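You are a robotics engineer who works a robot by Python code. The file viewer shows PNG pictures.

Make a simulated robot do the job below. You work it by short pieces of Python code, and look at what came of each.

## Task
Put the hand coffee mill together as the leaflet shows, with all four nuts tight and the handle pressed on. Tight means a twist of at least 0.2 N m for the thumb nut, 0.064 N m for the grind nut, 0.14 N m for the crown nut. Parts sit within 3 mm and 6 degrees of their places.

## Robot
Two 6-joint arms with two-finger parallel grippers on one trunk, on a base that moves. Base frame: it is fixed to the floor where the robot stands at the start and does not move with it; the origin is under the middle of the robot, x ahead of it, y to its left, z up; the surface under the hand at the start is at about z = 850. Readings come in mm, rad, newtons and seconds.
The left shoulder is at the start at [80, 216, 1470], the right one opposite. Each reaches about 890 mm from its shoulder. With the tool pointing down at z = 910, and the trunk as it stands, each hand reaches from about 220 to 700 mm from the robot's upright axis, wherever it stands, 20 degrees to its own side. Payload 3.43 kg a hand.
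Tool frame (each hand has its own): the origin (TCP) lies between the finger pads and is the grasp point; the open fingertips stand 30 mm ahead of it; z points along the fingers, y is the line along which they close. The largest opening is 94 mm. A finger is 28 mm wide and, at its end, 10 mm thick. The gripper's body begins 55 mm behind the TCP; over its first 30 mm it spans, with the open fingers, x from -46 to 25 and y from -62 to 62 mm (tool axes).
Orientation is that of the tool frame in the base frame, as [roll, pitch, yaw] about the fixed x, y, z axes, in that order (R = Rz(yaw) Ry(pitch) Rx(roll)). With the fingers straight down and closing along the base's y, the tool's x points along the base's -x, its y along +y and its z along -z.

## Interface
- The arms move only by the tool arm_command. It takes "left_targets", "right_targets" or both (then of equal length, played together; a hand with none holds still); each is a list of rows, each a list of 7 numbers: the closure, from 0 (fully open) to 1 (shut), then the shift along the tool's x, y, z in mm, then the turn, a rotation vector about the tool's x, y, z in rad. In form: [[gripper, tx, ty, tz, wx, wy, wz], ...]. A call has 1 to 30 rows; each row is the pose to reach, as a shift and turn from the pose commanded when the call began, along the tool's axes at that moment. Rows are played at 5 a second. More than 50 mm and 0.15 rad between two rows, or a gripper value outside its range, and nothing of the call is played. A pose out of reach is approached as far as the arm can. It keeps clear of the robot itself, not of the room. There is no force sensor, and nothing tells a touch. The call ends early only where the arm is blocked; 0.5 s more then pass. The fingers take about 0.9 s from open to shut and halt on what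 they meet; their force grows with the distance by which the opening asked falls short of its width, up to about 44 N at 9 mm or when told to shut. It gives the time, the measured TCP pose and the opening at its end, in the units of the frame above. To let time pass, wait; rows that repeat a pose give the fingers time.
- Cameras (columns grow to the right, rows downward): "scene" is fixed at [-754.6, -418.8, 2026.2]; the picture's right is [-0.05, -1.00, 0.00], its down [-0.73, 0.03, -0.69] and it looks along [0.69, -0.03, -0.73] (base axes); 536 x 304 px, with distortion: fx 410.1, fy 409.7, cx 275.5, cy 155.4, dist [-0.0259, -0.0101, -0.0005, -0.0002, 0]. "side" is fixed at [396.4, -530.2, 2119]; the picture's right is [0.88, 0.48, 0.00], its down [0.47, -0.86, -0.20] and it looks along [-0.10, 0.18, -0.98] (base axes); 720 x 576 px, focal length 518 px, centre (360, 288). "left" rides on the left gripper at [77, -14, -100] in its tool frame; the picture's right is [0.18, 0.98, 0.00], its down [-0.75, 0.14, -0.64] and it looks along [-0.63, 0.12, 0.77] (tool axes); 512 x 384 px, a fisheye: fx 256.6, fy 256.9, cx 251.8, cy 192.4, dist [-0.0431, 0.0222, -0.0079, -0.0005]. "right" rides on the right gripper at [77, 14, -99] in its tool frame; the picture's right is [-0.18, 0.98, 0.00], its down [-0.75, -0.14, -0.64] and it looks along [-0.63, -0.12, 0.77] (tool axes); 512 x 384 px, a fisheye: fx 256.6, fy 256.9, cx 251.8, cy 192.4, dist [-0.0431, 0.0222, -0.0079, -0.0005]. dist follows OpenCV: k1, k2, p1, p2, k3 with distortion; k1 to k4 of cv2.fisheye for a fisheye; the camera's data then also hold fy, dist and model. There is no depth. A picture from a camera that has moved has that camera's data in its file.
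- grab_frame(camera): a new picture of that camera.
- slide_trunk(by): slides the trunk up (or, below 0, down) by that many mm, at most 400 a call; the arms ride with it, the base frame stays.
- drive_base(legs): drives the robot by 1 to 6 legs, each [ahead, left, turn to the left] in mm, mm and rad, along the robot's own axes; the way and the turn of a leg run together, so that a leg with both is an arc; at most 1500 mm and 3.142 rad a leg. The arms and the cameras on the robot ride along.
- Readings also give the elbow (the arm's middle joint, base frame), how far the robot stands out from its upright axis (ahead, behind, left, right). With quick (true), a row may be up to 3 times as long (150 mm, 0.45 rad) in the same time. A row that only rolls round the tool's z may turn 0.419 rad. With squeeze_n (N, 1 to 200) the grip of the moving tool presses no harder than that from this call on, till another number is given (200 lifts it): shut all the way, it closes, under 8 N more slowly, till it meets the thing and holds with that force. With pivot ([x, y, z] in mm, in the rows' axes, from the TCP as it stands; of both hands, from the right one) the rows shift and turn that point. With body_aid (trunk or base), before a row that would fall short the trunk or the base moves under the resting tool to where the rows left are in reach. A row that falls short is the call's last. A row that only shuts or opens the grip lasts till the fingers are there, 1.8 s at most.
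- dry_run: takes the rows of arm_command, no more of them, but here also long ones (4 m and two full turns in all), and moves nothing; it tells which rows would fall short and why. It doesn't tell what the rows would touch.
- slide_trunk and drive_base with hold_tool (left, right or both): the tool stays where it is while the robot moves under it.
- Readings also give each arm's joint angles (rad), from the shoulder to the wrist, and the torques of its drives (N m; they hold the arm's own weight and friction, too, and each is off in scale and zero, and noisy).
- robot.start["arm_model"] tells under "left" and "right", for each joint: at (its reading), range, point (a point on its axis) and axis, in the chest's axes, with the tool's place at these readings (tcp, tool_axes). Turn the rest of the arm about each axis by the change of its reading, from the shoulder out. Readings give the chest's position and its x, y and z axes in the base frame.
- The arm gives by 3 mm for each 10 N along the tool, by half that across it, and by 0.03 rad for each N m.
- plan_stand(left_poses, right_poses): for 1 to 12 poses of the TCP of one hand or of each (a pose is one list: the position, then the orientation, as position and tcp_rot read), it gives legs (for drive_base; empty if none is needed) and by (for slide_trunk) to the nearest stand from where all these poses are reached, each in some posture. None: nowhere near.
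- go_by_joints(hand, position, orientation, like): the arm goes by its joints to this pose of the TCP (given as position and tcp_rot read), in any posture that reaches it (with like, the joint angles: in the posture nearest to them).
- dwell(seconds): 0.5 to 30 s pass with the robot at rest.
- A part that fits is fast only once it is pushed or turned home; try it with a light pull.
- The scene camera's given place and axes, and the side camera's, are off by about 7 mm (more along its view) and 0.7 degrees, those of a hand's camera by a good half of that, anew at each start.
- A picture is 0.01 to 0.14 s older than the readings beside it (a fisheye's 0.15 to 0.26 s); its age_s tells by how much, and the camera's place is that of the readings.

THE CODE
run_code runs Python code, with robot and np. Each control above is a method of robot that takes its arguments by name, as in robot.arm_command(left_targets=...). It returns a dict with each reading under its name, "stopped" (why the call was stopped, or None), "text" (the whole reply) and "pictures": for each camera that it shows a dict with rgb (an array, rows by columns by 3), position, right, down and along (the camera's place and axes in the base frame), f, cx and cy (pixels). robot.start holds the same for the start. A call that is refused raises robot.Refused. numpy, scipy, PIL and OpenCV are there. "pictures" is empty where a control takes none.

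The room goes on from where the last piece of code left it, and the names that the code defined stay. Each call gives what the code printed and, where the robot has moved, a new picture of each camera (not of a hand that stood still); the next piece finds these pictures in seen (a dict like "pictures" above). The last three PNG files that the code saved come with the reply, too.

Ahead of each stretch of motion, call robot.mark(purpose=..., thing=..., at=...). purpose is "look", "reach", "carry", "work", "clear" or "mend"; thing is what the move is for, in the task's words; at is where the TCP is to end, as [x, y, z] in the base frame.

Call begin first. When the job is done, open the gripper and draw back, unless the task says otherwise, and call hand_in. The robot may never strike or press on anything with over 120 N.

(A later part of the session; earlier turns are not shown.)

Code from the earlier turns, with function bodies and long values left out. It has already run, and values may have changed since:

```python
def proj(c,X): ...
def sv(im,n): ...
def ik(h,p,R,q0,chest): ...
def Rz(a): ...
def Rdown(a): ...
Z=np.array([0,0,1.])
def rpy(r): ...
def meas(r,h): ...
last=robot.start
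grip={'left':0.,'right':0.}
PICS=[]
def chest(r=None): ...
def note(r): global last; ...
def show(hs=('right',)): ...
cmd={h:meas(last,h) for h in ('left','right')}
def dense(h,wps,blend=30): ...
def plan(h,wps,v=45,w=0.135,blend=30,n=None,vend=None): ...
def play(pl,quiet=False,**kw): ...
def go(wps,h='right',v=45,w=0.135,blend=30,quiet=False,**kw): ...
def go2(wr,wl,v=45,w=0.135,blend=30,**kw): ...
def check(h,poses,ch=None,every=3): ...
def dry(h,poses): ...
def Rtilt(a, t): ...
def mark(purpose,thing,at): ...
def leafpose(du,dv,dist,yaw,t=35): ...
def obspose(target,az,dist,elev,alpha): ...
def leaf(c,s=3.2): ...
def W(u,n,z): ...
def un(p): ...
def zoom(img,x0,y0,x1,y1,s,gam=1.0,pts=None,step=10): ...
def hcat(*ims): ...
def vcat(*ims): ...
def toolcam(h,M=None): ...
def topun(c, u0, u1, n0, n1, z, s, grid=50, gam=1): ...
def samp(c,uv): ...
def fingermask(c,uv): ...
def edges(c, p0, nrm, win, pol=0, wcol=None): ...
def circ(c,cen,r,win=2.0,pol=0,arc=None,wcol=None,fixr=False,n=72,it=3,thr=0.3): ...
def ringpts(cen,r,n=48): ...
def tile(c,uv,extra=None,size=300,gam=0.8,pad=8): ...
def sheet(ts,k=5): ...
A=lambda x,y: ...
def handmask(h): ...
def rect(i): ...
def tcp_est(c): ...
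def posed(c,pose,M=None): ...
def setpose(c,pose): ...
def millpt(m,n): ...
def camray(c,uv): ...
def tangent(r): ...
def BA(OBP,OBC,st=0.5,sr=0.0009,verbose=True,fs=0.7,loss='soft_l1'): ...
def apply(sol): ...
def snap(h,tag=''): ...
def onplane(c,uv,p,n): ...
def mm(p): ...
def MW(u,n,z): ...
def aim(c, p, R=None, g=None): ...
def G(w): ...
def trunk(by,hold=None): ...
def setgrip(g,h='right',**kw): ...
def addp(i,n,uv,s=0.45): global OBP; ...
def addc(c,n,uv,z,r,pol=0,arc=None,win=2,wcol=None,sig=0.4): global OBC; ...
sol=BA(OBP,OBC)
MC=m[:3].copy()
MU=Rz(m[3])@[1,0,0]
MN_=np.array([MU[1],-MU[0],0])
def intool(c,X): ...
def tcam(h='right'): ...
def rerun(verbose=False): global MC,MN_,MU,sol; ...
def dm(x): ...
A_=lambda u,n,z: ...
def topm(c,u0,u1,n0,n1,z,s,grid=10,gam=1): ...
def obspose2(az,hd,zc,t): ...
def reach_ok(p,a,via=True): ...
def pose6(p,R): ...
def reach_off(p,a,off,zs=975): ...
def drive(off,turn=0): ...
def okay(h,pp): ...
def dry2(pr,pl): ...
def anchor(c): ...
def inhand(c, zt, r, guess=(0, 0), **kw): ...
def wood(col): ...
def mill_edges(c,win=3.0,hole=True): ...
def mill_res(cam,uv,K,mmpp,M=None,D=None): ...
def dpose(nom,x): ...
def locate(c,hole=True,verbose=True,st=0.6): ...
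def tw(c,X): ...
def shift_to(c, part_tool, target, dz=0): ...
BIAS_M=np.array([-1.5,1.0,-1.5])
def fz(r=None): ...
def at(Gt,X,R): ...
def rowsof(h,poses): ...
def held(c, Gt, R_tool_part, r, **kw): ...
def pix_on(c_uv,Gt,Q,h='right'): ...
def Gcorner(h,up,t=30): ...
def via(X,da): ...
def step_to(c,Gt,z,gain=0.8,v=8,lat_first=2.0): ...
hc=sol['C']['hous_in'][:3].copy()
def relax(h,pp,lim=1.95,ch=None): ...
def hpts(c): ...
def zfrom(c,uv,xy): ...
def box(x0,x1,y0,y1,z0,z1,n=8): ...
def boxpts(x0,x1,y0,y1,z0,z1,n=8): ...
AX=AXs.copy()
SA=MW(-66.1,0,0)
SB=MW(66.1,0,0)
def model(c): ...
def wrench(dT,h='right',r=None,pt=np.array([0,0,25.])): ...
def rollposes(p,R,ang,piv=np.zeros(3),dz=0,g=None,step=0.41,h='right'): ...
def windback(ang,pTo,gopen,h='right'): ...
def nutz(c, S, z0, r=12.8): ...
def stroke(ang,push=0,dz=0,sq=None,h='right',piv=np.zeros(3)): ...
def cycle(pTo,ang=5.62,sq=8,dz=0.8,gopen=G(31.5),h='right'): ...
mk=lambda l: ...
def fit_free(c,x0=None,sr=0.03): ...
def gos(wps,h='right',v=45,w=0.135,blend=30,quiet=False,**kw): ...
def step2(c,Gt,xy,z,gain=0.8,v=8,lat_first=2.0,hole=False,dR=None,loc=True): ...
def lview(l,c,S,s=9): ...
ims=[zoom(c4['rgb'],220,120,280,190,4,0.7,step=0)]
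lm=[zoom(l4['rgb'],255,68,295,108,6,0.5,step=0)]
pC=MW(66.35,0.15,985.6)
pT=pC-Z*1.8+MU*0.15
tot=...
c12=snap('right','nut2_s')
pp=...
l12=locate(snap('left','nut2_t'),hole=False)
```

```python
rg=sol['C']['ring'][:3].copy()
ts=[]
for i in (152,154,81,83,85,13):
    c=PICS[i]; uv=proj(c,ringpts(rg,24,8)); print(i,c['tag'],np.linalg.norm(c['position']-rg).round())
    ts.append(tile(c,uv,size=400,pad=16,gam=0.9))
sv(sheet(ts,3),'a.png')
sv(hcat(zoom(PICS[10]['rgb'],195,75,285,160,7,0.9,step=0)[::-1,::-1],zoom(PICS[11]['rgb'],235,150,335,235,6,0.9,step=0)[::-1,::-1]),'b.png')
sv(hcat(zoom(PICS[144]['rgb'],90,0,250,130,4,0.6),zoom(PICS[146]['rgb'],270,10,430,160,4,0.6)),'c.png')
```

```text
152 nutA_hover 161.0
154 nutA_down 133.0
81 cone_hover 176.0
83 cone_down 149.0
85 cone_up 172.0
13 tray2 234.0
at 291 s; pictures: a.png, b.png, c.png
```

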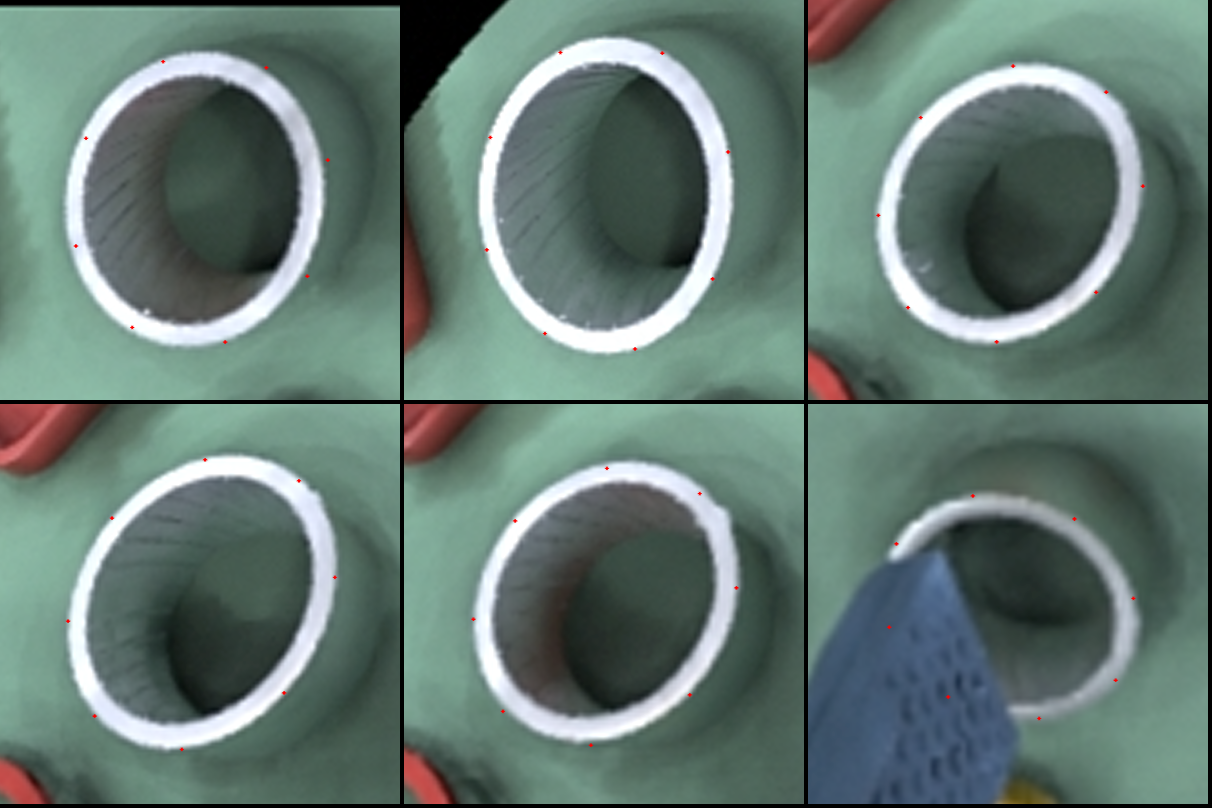

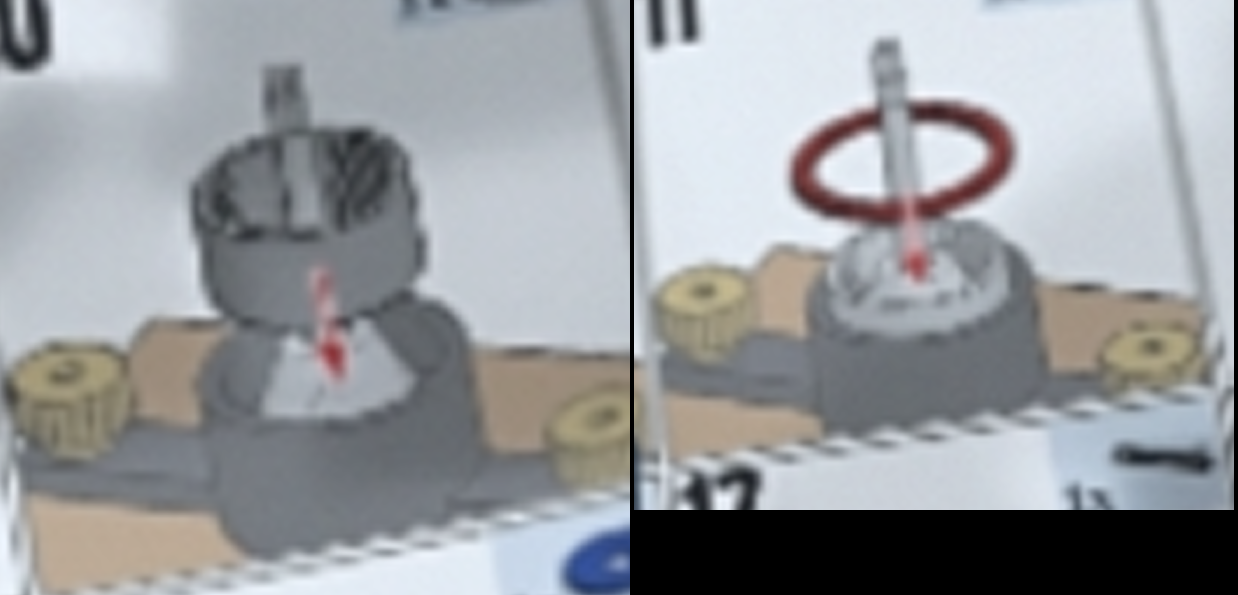

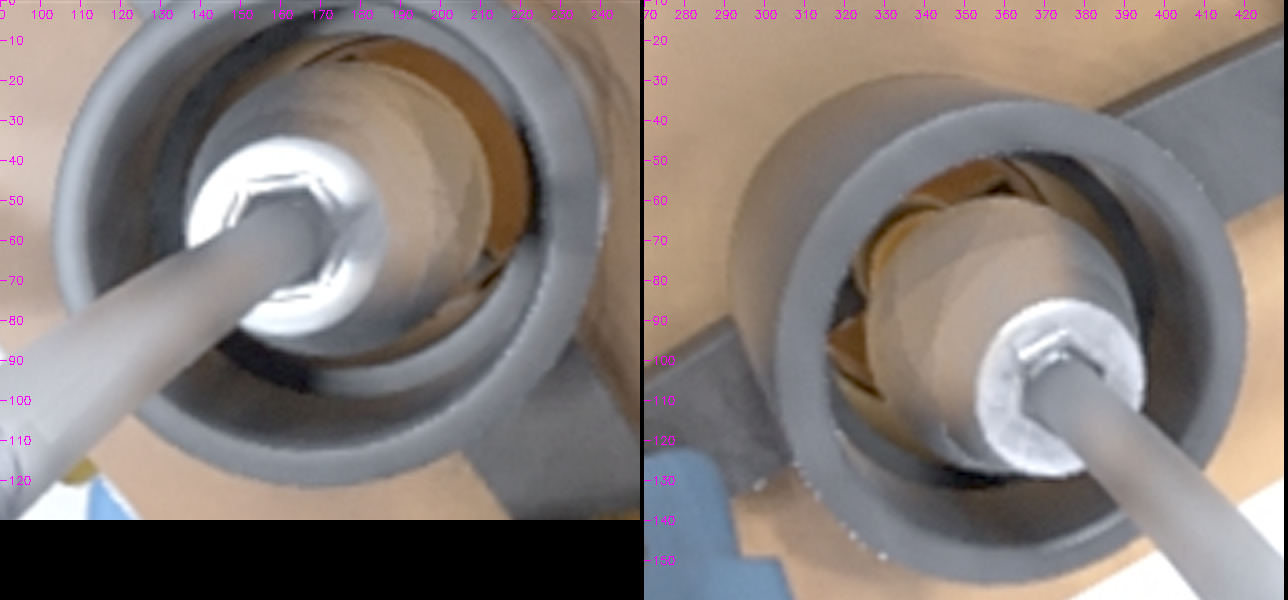

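```python
p0,R0=cmd['right']; gs=grip['right']; grip['right']=G(32)
Gr=Gcorner(6,12.5); aR=20; RR=Rtilt(aR,-30); pR=at(Gr,rg,RR); pHov=pR+Z*40
wps=[(p0+Z*24,R0,G(32)),(p0+Z*42+MU*8+MN_*30,R0,G(34)),(MW(45,92,1022),Rdown(-70),G(40)),(MW(-110,105,1015),Rdown(-55),G(50)),(W(170,575,1000),Rdown(-35),G(64)),(W(-100,545,975),Rtilt(-5,-12),G(66)),(pHov+W(45,15,12),Rtilt(16,-27)),(pHov,RR)]
pr=plan('right',wps,v=45,w=0.135,blend=14); pr,env=relax('right',pr); pr.append(pr[-1]); print(len(pr),env)
for p,R,g in pr[:8]: print(mm(p).round(), round(np.linalg.norm((p-AX)[:2])))
check('right',pr[-1:]); check('right',[(pR,RR,0)])
ok=okay('right',pr); grip['right']=gs
if ok:
    mark('clear','thumb nut',p0+Z*42)
    setgrip(G(32),quiet=True)
    mark('reach','ring burr',pR)
    play({'right':pr})
    r1=snap('right','ring_hover'); l1=locate(snap('left','nuts_done'),hole=False)
    o=circ(r1,rg,23.9,2.5,pol=-1); oi=circ(r1,o['c'],20.3,1.5,pol=1); print(un(o['c']),o['r'],o['rms'],un(oi['c']),oi['r'],intool(r1,o['c']))
    sv(hcat(tile(r1,o['uv'],[oi['uv']],size=450,pad=25),zoom(l1['rgb'],180,50,320,140,5,0.6)),'a.png')
```

```text
25 [0.  0.8 2.  0.8 0.  0.  0.  0.  0.  0.  0.  0.8 2.  3.  3.  3.  2.  0.8 0.  0.  0.  0.  0.  0. ]
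[  68.    6. 1010.] 68
[  67.   46. 1024.] 81
[  47.   85. 1022.] 97
[   5.   95. 1020.] 95
[ -39.   99. 1018.] 106
[ -84.  103. 1016.] 132
[-128.  105. 1014.] 165
[-172.  104. 1011.] 201
0 [  90. -581.  937.] q [ 1.22  0.33  1.29 -0.51 -1.47 -1.82] e 0.0 elb [ 160. -228. 1138.] wr [ 186. -546. 1114.]
0 [  90. -581.  897.] q [ 1.22  0.34  1.13 -0.52 -1.35 -1.76] e 0.0 elb [ 161. -234. 1141.] wr [ 186. -546. 1074.]
right t 298.0 p [  91.2 -581.5  934. ] err [ 1.56 -0.86 -2.67] rot err [-0.06  0.07 -0.01] w 65.5 q [ 1.22  0.33  0.    1.28 -0.51 -1.46 -1.82] chest z 1470.9 stop None
173 left dp [ 0.08 -0.65  0.45] dr [ 0.01  0.01 -0.  ] n [40 16 14 47  0] med [0.02, -0.0, 0.3, 0.02, None] mad 0.25
[-334.97  484.79  876.19] 24.06570641443268 0.16611913515987528 [-335.04  484.75  876.19] 20.470742344514566 [-21.22   1.9   54.67]
at 298 s; pictures: scene, right, side, a.png
```

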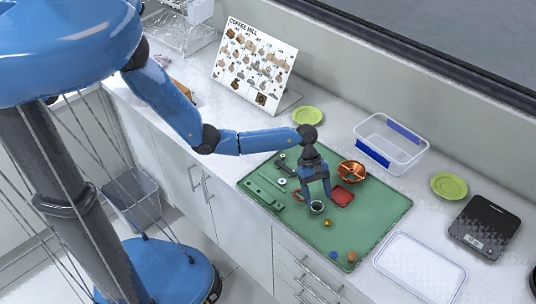

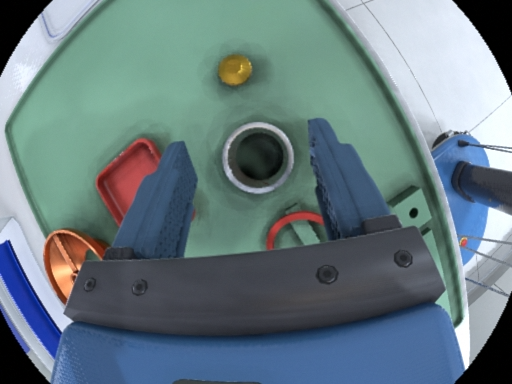

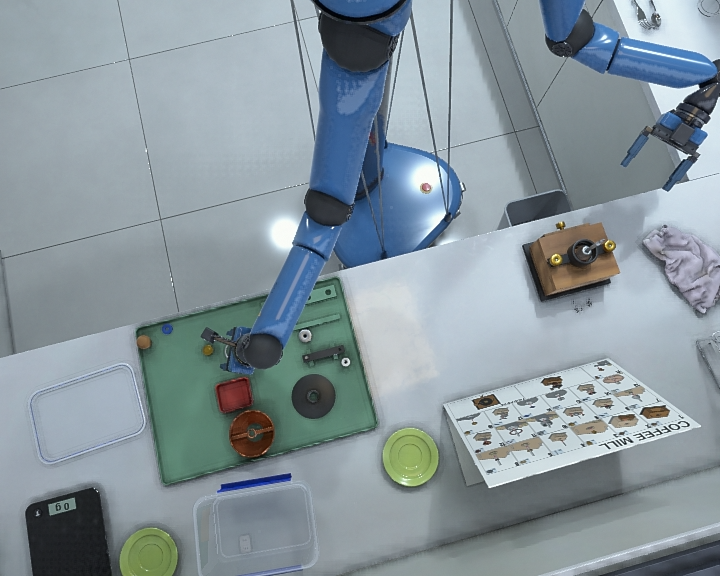

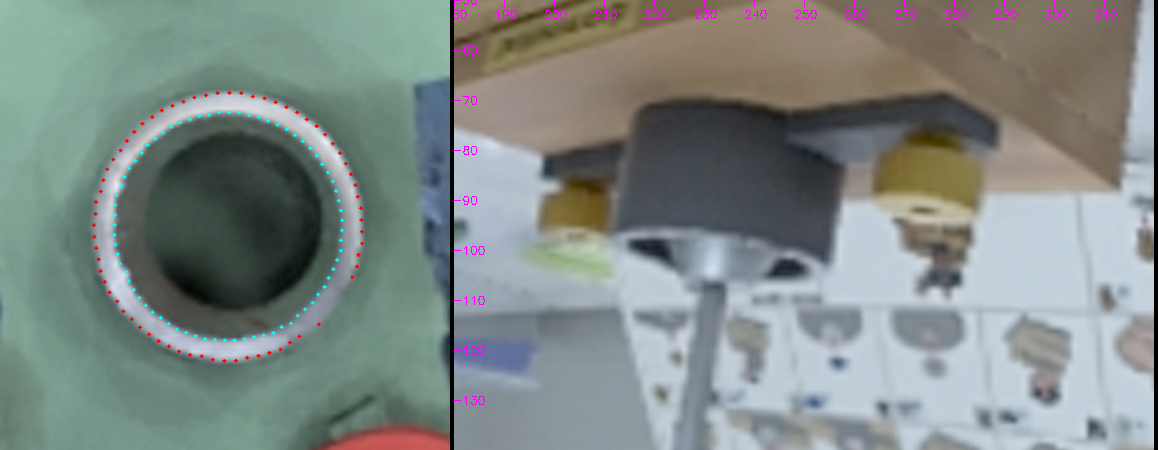

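```python
tgt=at(Gr,o['c'],RR); a_=aim(r1,tgt,None,G(58))
a0=a_[0]*1.0; a0[:2]=0.6*a0[:2]+0.4*cmd['right'][0][:2]
gos([(a0+Z*20,None,G(60)),(a0,None,G(58))],v=16,blend=5)
r2=snap('right','ring_down')
o=circ(r2,rg,23.9,2.5,pol=-1); oi=circ(r2,o['c'],20.3,1.5,pol=1); print(un(o['c']),o['r'],o['rms'],oi['r'],intool(r2,o['c']),Gr)
sv(tile(r2,o['uv'],[oi['uv']],size=450,pad=25),'a.png')
```

```text
right t 299.8 p [  88.5 -580.   897.5] err [-0.64 -0.33 -1.72] rot err [-0.09  0.17 -0.01] w 57.6 q [ 1.23  0.34  0.    1.15 -0.52 -1.36 -1.76] chest z 1470.9 stop None
[-335.88  484.43  876.19] 24.02722359779707 0.11575870090918816 20.484650744136356 [-4.34 -0.41 22.72] [-2.55  0.   22.17]
at 300 s; pictures: scene, right, side, a.png
```

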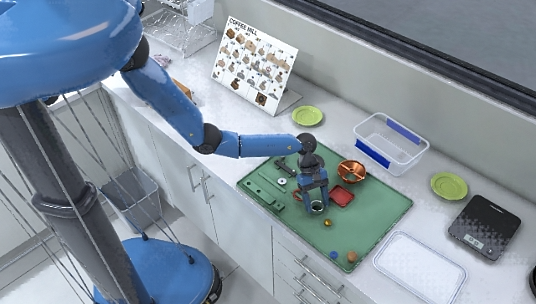

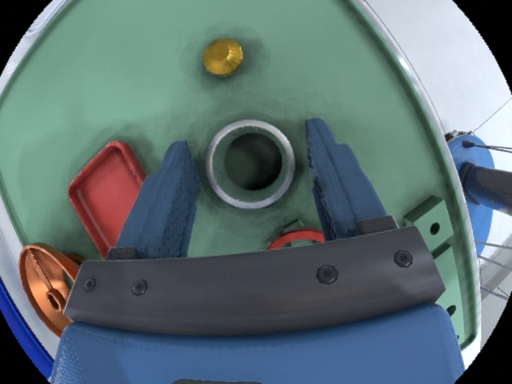

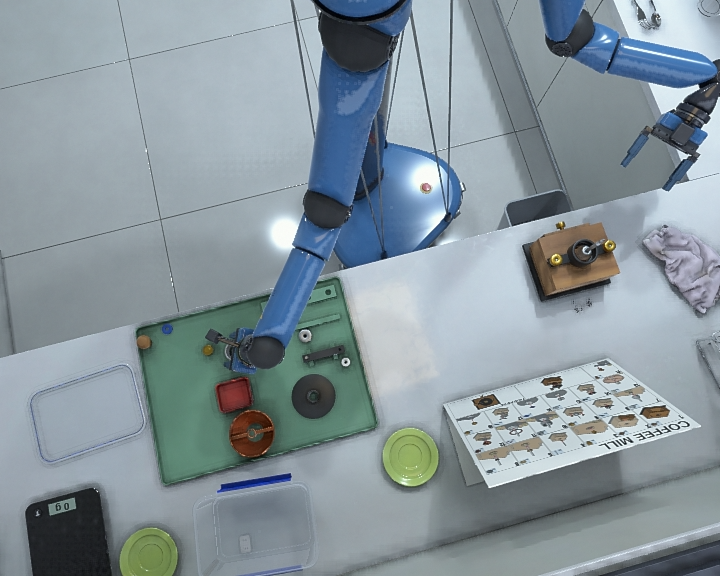

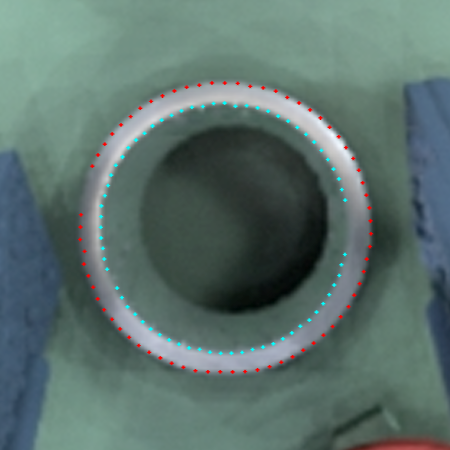

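```python
setgrip(1.0,squeeze_n=30)
r3=snap('right','ring_grip')
o=circ(r3,o['c'],20.4,1.5,pol=1); o2=circ(r3,o['c'],24,1.2,pol=-1,arc=[(-30,70),(150,250)]); print(intool(r3,o['c']),o['r'],intool(r3,o2['c']),o2['r'])
GR=intool(r3,(o['c']+o2['c'])/2); R3=r3['pose'][1]; QR=R3.T.copy(); GRb=GR-QR@Z*23.2
def carry_lean(Gb,R3,a0,aT=-114,zb=1080,first=40,g=None,mid=None):
    p0,R0=cmd['right']; RM=Rz(aT-a0)@R3
    pOver=at(Gb,AX+Z*zb,RM)-BIAS_M
    f=lambda s: a0+(aT-a0)*s
    wps=[(p0+Z*first,Rtilt(f(0.03),-29)),(W(-100,560,985),Rtilt(f(0.3),-14)),(W(180,580,1005),Rtilt(f(0.7),-4)),(MW(-170,80,1065),Rtilt(f(0.97),-20)),(pOver+MW(-62,34,0)-MW(0,0,0),RM),(pOver,RM)]
    if mid is not None: wps[1]=mid
    pp=plan('right',wps,v=45,w=0.135,blend=20); pp,env=relax('right',pp); print(len(pp),env)
    for p,R,g in pp[-6:]: print(mm(p+R@Gb).round())
    return pp+[pp[-1]],RM
pp,RM=carry_lean(GRb,R3,aR)
if last['right_width']>42 and okay('right',pp):
    mark('carry','ring burr',at(GR,AX+Z*984,RM))
    play({'right':pp})
    c1=locate(snap('right','ring_over'),hole=False)
    oh=held(c1,GR,QR,20.4,win=1.5,pol=1); print(oh['tool'],GR,oh['r'],mm(tw(c1,GRb)))
    sv(zoom(c1['rgb'],170,80,350,260,4,0.8,model(c1)+[oh['uv']]),'a.png')
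```

```text
right t 301.4 p [  88.6 -579.9  897.7] err [-0.54 -0.23 -1.52] rot err [-0.11 -0.08  0.05] w 47.5 q [ 1.23  0.34  0.    1.15 -0.51 -1.36 -1.77] chest z 1470.9 stop None
[-3.82 -0.01 22.51] 20.409433765765588 [-3.81 -0.11 22.52] 23.94782080121047
24 [0.  0.8 2.  3.2 4.4 5.6 6.8 8.  8.  8.  8.  6.8 5.6 4.8 6.  7.  7.  6.  4.8 3.6 2.4 1.2 0.  0. ]
[-167.   82. 1021.]
[-129.   66. 1042.]
[ -91.   50. 1064.]
[ -52.   32. 1081.]
[ -17.   12. 1082.]
[   0.    2. 1082.]
right t 307.0 p [ 697.4   -6.5 1122.6] err [ 0.84 -0.06 -3.51] rot err [-0.13  0.09 -0.04] w 47.5 q [-0.22  0.52  0.    1.57  0.5  -1.85  2.15] chest z 1470.9 stop None
176 right dp [ 0.24 -0.76  0.73] dr [-0.04 -0.   -0.03] n [38 34 17 15  0] med [-0.11, -0.18, 0.16, 0.45, None] mad 0.19
[-3.88 -0.22 22.48] [-3.81 -0.06 22.52] 20.42251947941732 [   0.01    3.59 1078.87]
at 307 s; pictures: scene, right, side, a.png
```

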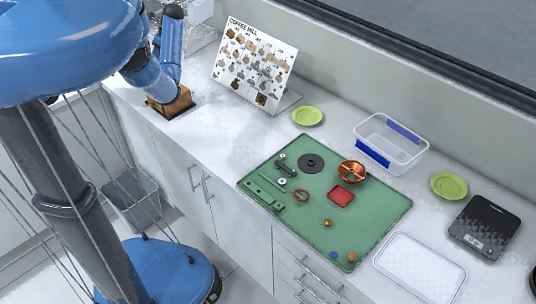

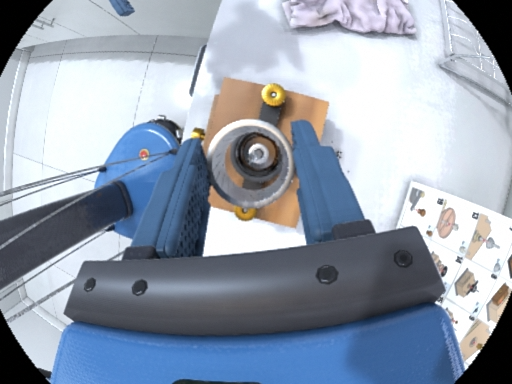

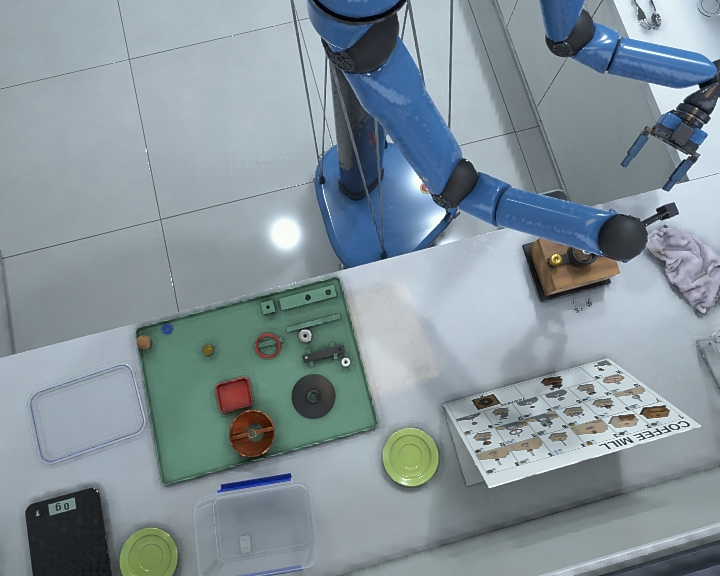

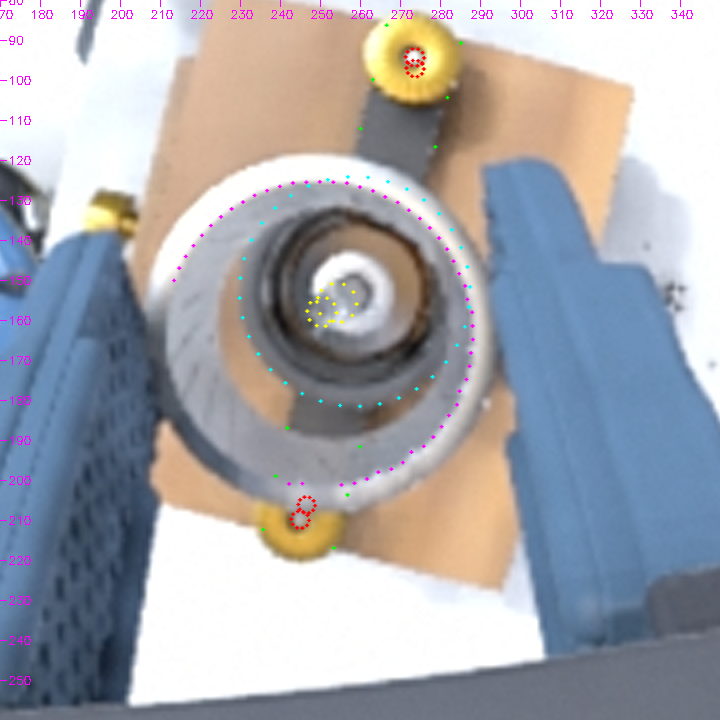

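```python
ts=[]; cs=[]
for i in (119,146,144):
    c=PICS[i]; setpose(c,c['pose_fix'])
    d=(MC-c['position']); az=np.degrees(np.arctan2(d[1],d[0]))
    oo=circ(c,MC*[1,1,0]+Z*971.4,29.9,1.5,arc=[(az-100,az+100)]); oi=circ(c,MC*[1,1,0]+Z*971.4,24.4,1.2)
    print(i,mm(oo['c']),oo['r'],oo['rms'],mm(oi['c']),oi['r'],oi['rms'],oi['n']); ts.append(tile(c,oi['uv'],[oo['uv']],size=350,pad=18)); cs.append(oi['c'])
sv(hcat(*ts),'b.png')
T0=fz()
c2=step2(c1,GRb,AX,977,gain=0.75,v=30,lat_first=15)
l2=locate(snap('left','ring_low'),hole=False,verbose=False)
sv(hcat(zoom(c2['rgb'],170,80,350,260,4,0.7,model(c2)),zoom(l2['rgb'],200,80,265,135,8,0.6,[proj(l2,ringpts(tw(c2,GRb),23.9,24)),proj(l2,ringpts(MC*[1,1,0]+Z*971.4,24.4,24))])),'a.png')
```

```text
119 [ -0.13  -0.46 971.4 ] 29.732979568520623 0.10145911116261741 [ -0.19  -0.34 971.4 ] 25.27378778520523 0.1384426328922122 68
146 [ -0.4   -0.12 971.4 ] 29.742557964094242 0.12097828312964021 [ -0.53  -0.28 971.4 ] 24.34069089091164 0.21102578150889 58
144 [ -0.95  -0.21 971.4 ] 29.585258151643316 0.18896759978829308 [ -0.85  -0.32 971.4 ] 25.053060960704638 0.12522783567455892 55
off [ 0.32 -1.49] z 977.14 F [-0.2  0.1 -0.2] raw z 976.9 cmd z 979.6
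at 309 s; pictures: scene, right, side, b.png, a.png
```

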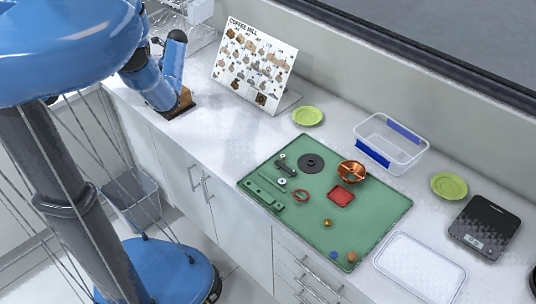

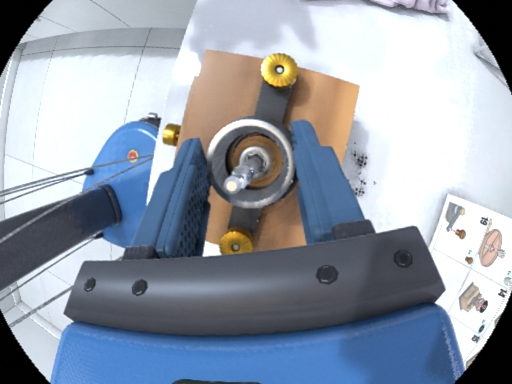

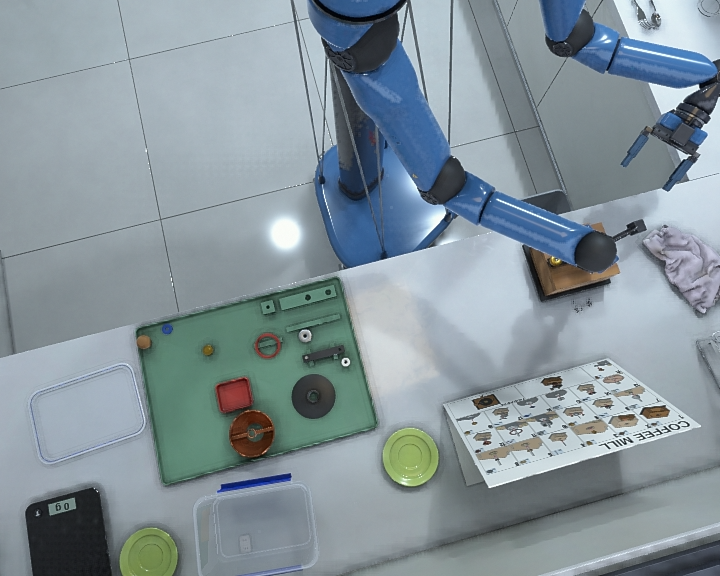

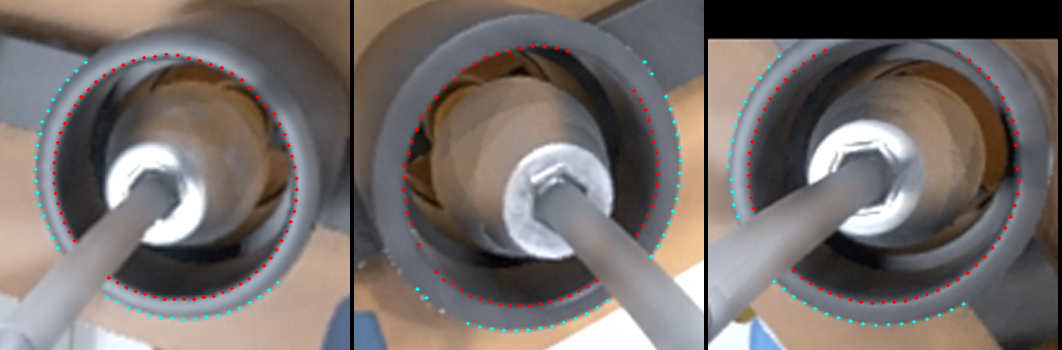

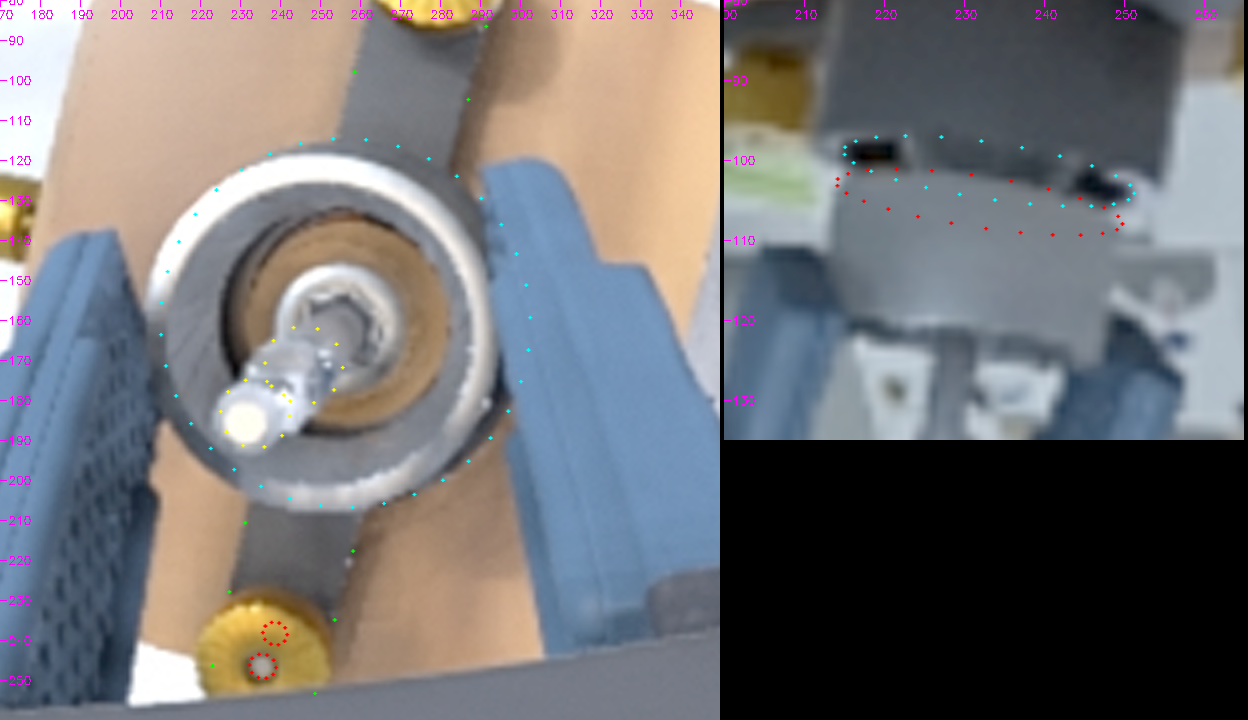

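```python
HC=MW(-0.5,-0.3,0)
c3=step2(c2,GRb,HC,973,gain=0.8,v=4,lat_first=1)
e=np.linalg.norm((tw(c3,GRb)-HC)[:2])
if e<0.7:
    c4=step2(c3,GRb,HC,969,gain=0.6,v=3,lat_first=0.5)
    oh=held(c4,GR,QR,20.4,win=1.5,pol=1); print(oh['tool'],GR,oh['r'])
l2=locate(snap('left','ring_low'),hole=False,verbose=False)
sv(zoom(l2['rgb'],200,80,265,135,8,0.6,[proj(l2,ringpts(HC+Z*971.4,24.4,24))]),'a.png')
```

```text
off [ 0.62 -0.1 ] z 973.8 F [ 0.3  0.3 -0.7] raw z 973.5 cmd z 975.5
off [-0.53 -0.17] z 970.01 F [1.8 1.2 1.3] raw z 969.2 cmd z 970.7
[-3.86 -0.24 22.49] [-3.81 -0.06 22.52] 20.429961582459097
at 311 s; pictures: scene, right, side, a.png
```

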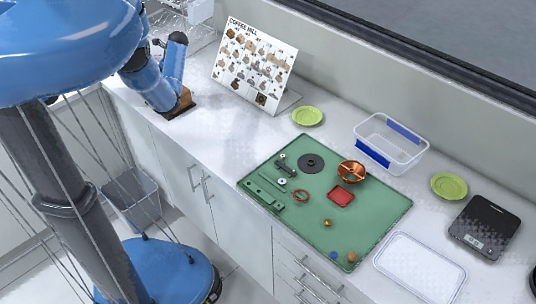

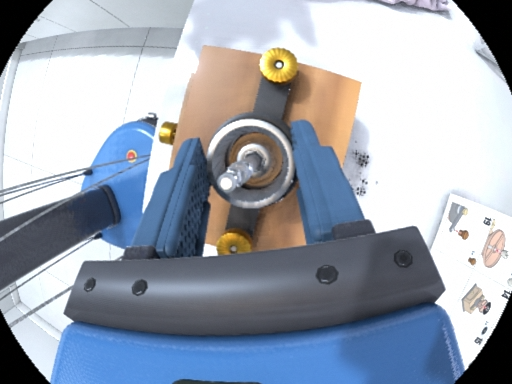

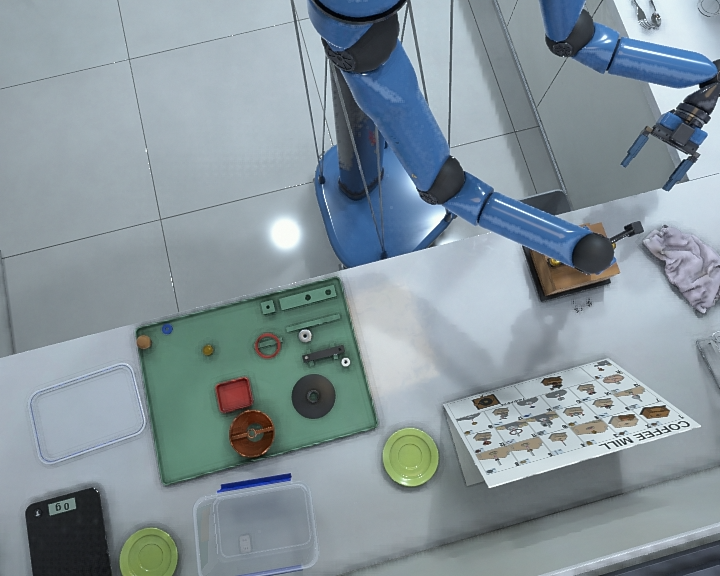

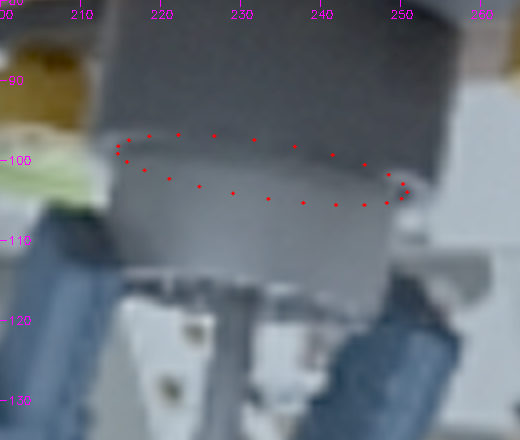

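```python
c5=step2(c4,GRb,HC,965.5,gain=0.9,v=3,lat_first=0.5)
F=wrench(fz()-T0)
if F[2]<4:
    c6=step2(c5,GRb,HC,960.6,gain=0.4,v=3,lat_first=0.5)
else: c6=c5
oh=held(c6,GR,QR,20.4,win=1.5,pol=1); print(oh['tool'],GR,oh['r'])
l2=locate(snap('left','ring_in'),hole=False,verbose=False)
sv(zoom(l2['rgb'],200,80,265,135,8,0.6,[proj(l2,ringpts(HC+Z*971.4,24.4,24))]),'a.png')
```

```text
off [ 0.14 -0.  ] z 963.5 F [1.8 1.7 0.6] raw z 963.7 cmd z 966.2
off [0.44 0.04] z 960.93 F [-0.3  0.1  0. ] raw z 961.3 cmd z 963.3
[-3.89 -0.2  22.47] [-3.81 -0.06 22.52] 20.39797343491238
at 312 s; pictures: scene, right, side, a.png
```

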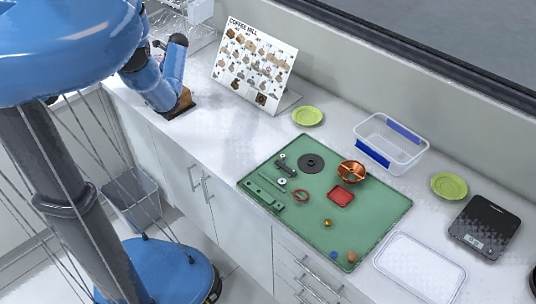

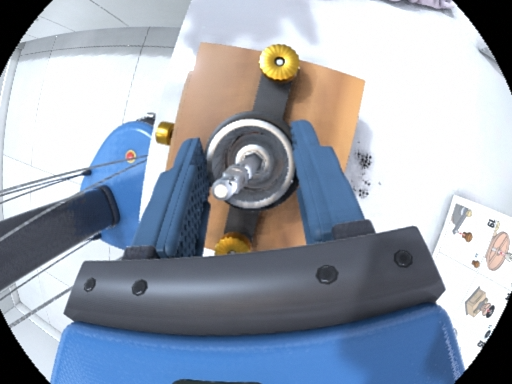

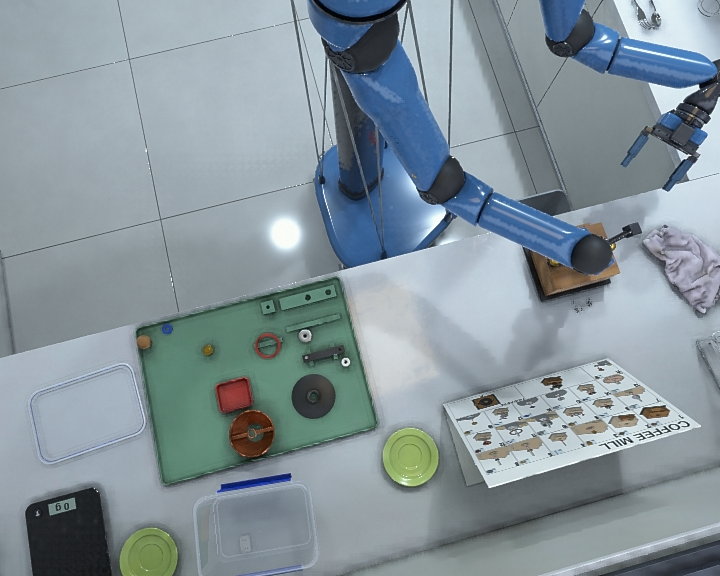

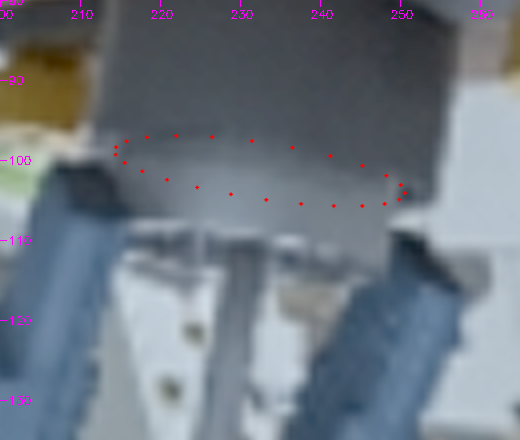

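```python
mark('clear','ring burr',cmd['right'][0])
play({'right':[(cmd['right'][0],cmd['right'][1],G(56))]*2})
c7=locate(snap('right','ring_rel'),hole=False); l7=locate(snap('left','ring_rel'),hole=False,verbose=False)
for z in (975.5,):
    oi=circ(c7,HC+Z*z,20.4,2.0,pol=1); dist=c7['position'][2]-z; print(mm(oi['c']),oi['r'],'z est',c7['position'][2]-dist*20.41/oi['r'])
sv(hcat(zoom(c7['rgb'],190,100,320,230,4.5,0.7,[oi['uv']]),zoom(l7['rgb'],200,80,265,135,9,0.6,[proj(l7,ringpts(HC+Z*976,23.9,24))])),'a.png')
```

```text
right t 313.1 p [ 693.9   -3.8 1006.2] err [-1.16  1.94 -1.7 ] rot err [-0.28  0.04 -0.1 ] w 56.4 q [-0.23  0.43  0.    1.34  0.48 -1.57  2.  ] chest z 1470.9 stop None
185 right dp [-0.13  0.04  0.31] dr [-0.01  0.02  0.02] n [36  9 17 15  0] med [-0.06, -0.43, 0.12, 0.8, None] mad 0.16
[ -0.77  -1.05 975.5 ] 21.006717764292997 z est 979.5886018856293
at 313 s; pictures: scene, right, side, a.png
```

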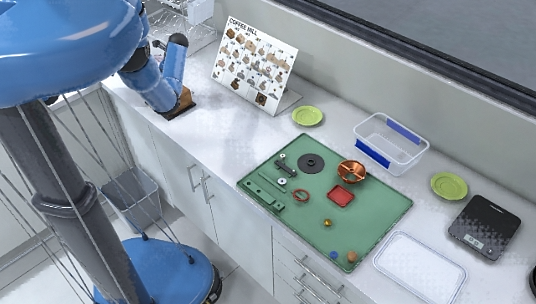

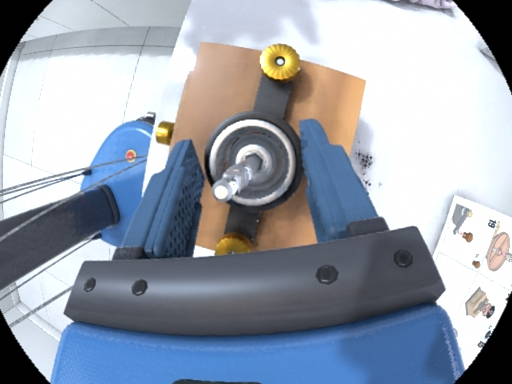

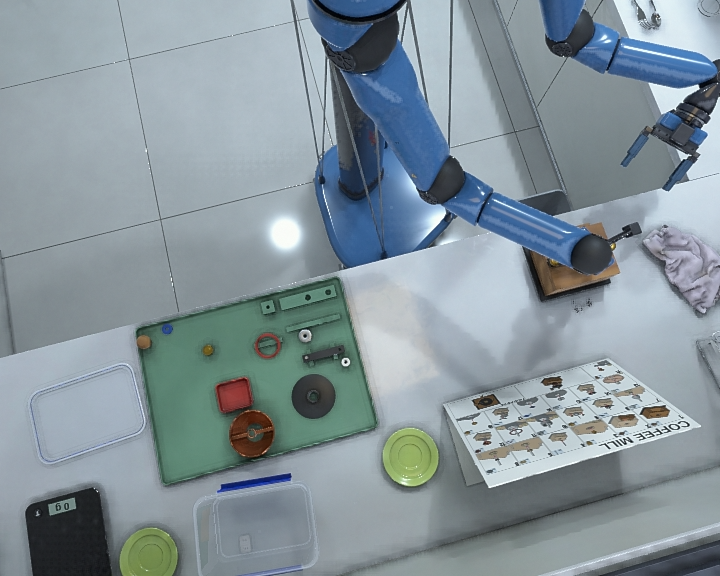

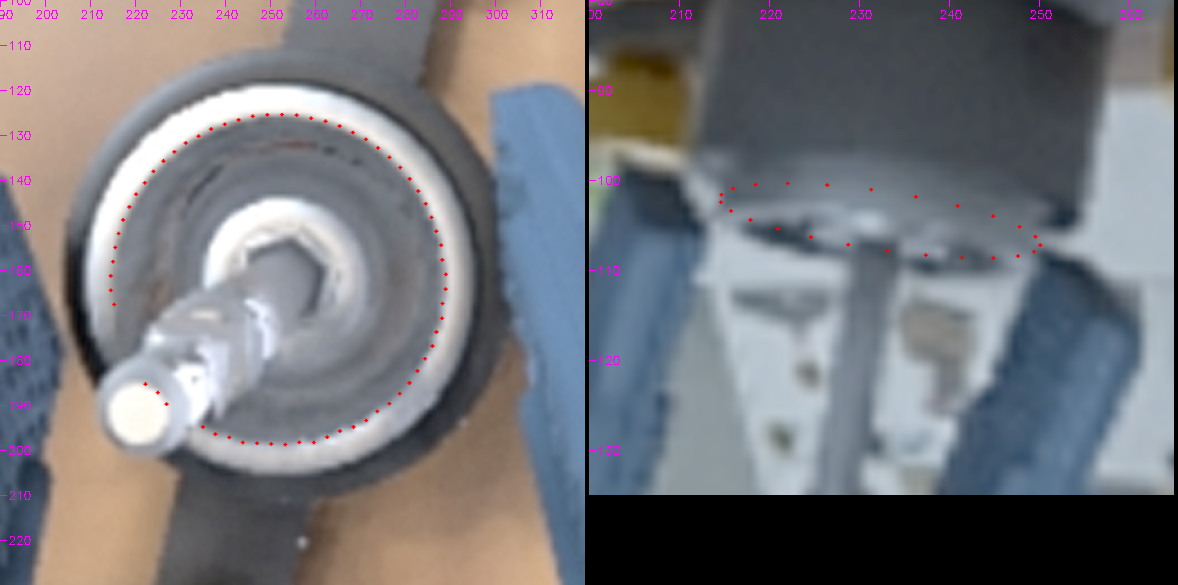

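```python
ts=[]
for i,cen,z0 in ((144,HC,935.2),(119,HC,935.2),(15,hc*[1,1,0],853.2)):
    c=PICS[i]; uv=proj(c,ringpts(cen+Z*(z0+36.2),30,8)); m=(uv.max(0)+uv.min(0))/2; h=int((uv.max(0)-uv.min(0)).max()/2+4)
    ts.append(zoom(c['rgb'],int(m[0])-h,int(m[1])-h,int(m[0])+h,int(m[1])+h,450/(2*h),0.55,[proj(c,ringpts(cen+Z*(z0+20),24.4,30)),proj(c,ringpts(cen+Z*(z0+20),21.3,30))],step=0))
sv(hcat(*ts),'a.png')
```

```text
at 313 s; pictures: a.png
```

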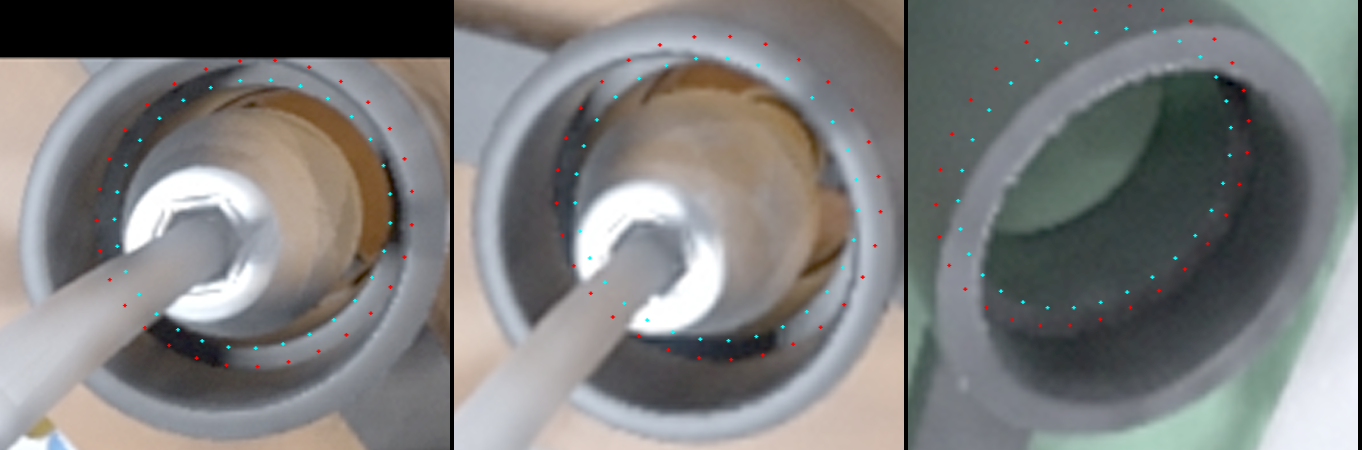

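```python
sc=W(-255,490,862); cand=[]
for c in PICS:
    if c['cam']=='right' and 'pose' in c:
        uv=proj(c,ringpts(sc,32,8)); dist=np.linalg.norm(sc-c['position'])
        if uv[:,0].min()>5 and uv[:,0].max()<505 and uv[:,1].min()>2 and uv[:,1].max()<255 and dist<330: cand.append(c['id'])
print([(i,un(PICS[i]['position']).round()) for i in cand])
sv(sheet([tile(PICS[i],proj(PICS[i],ringpts(sc,32,4)),size=300,pad=12,gam=0.8) for i in cand[:16]],4),'a.png')
```

```text
[(12, array([ -37.,  517., 1065.])), (13, array([-220.,  559., 1065.])), (30, array([-104.,  332., 1023.])), (32, array([-104.,  327.,  985.])), (33, array([-104.,  327.,  985.])), (43, array([-223.,  370., 1060.])), (44, array([-224.,  328., 1047.])), (45, array([-221.,  326., 1047.])), (69, array([-457.,  407., 1026.])), (81, array([-359.,  406., 1032.])), (83, array([-360.,  406., 1000.])), (84, array([-360.,  406., 1000.])), (85, array([-361.,  407., 1027.])), (152, array([-342.,  401., 1014.])), (154, array([-341.,  404.,  981.])), (155, array([-341.,  401.,  980.]))]
at 313 s; pictures: a.png
```

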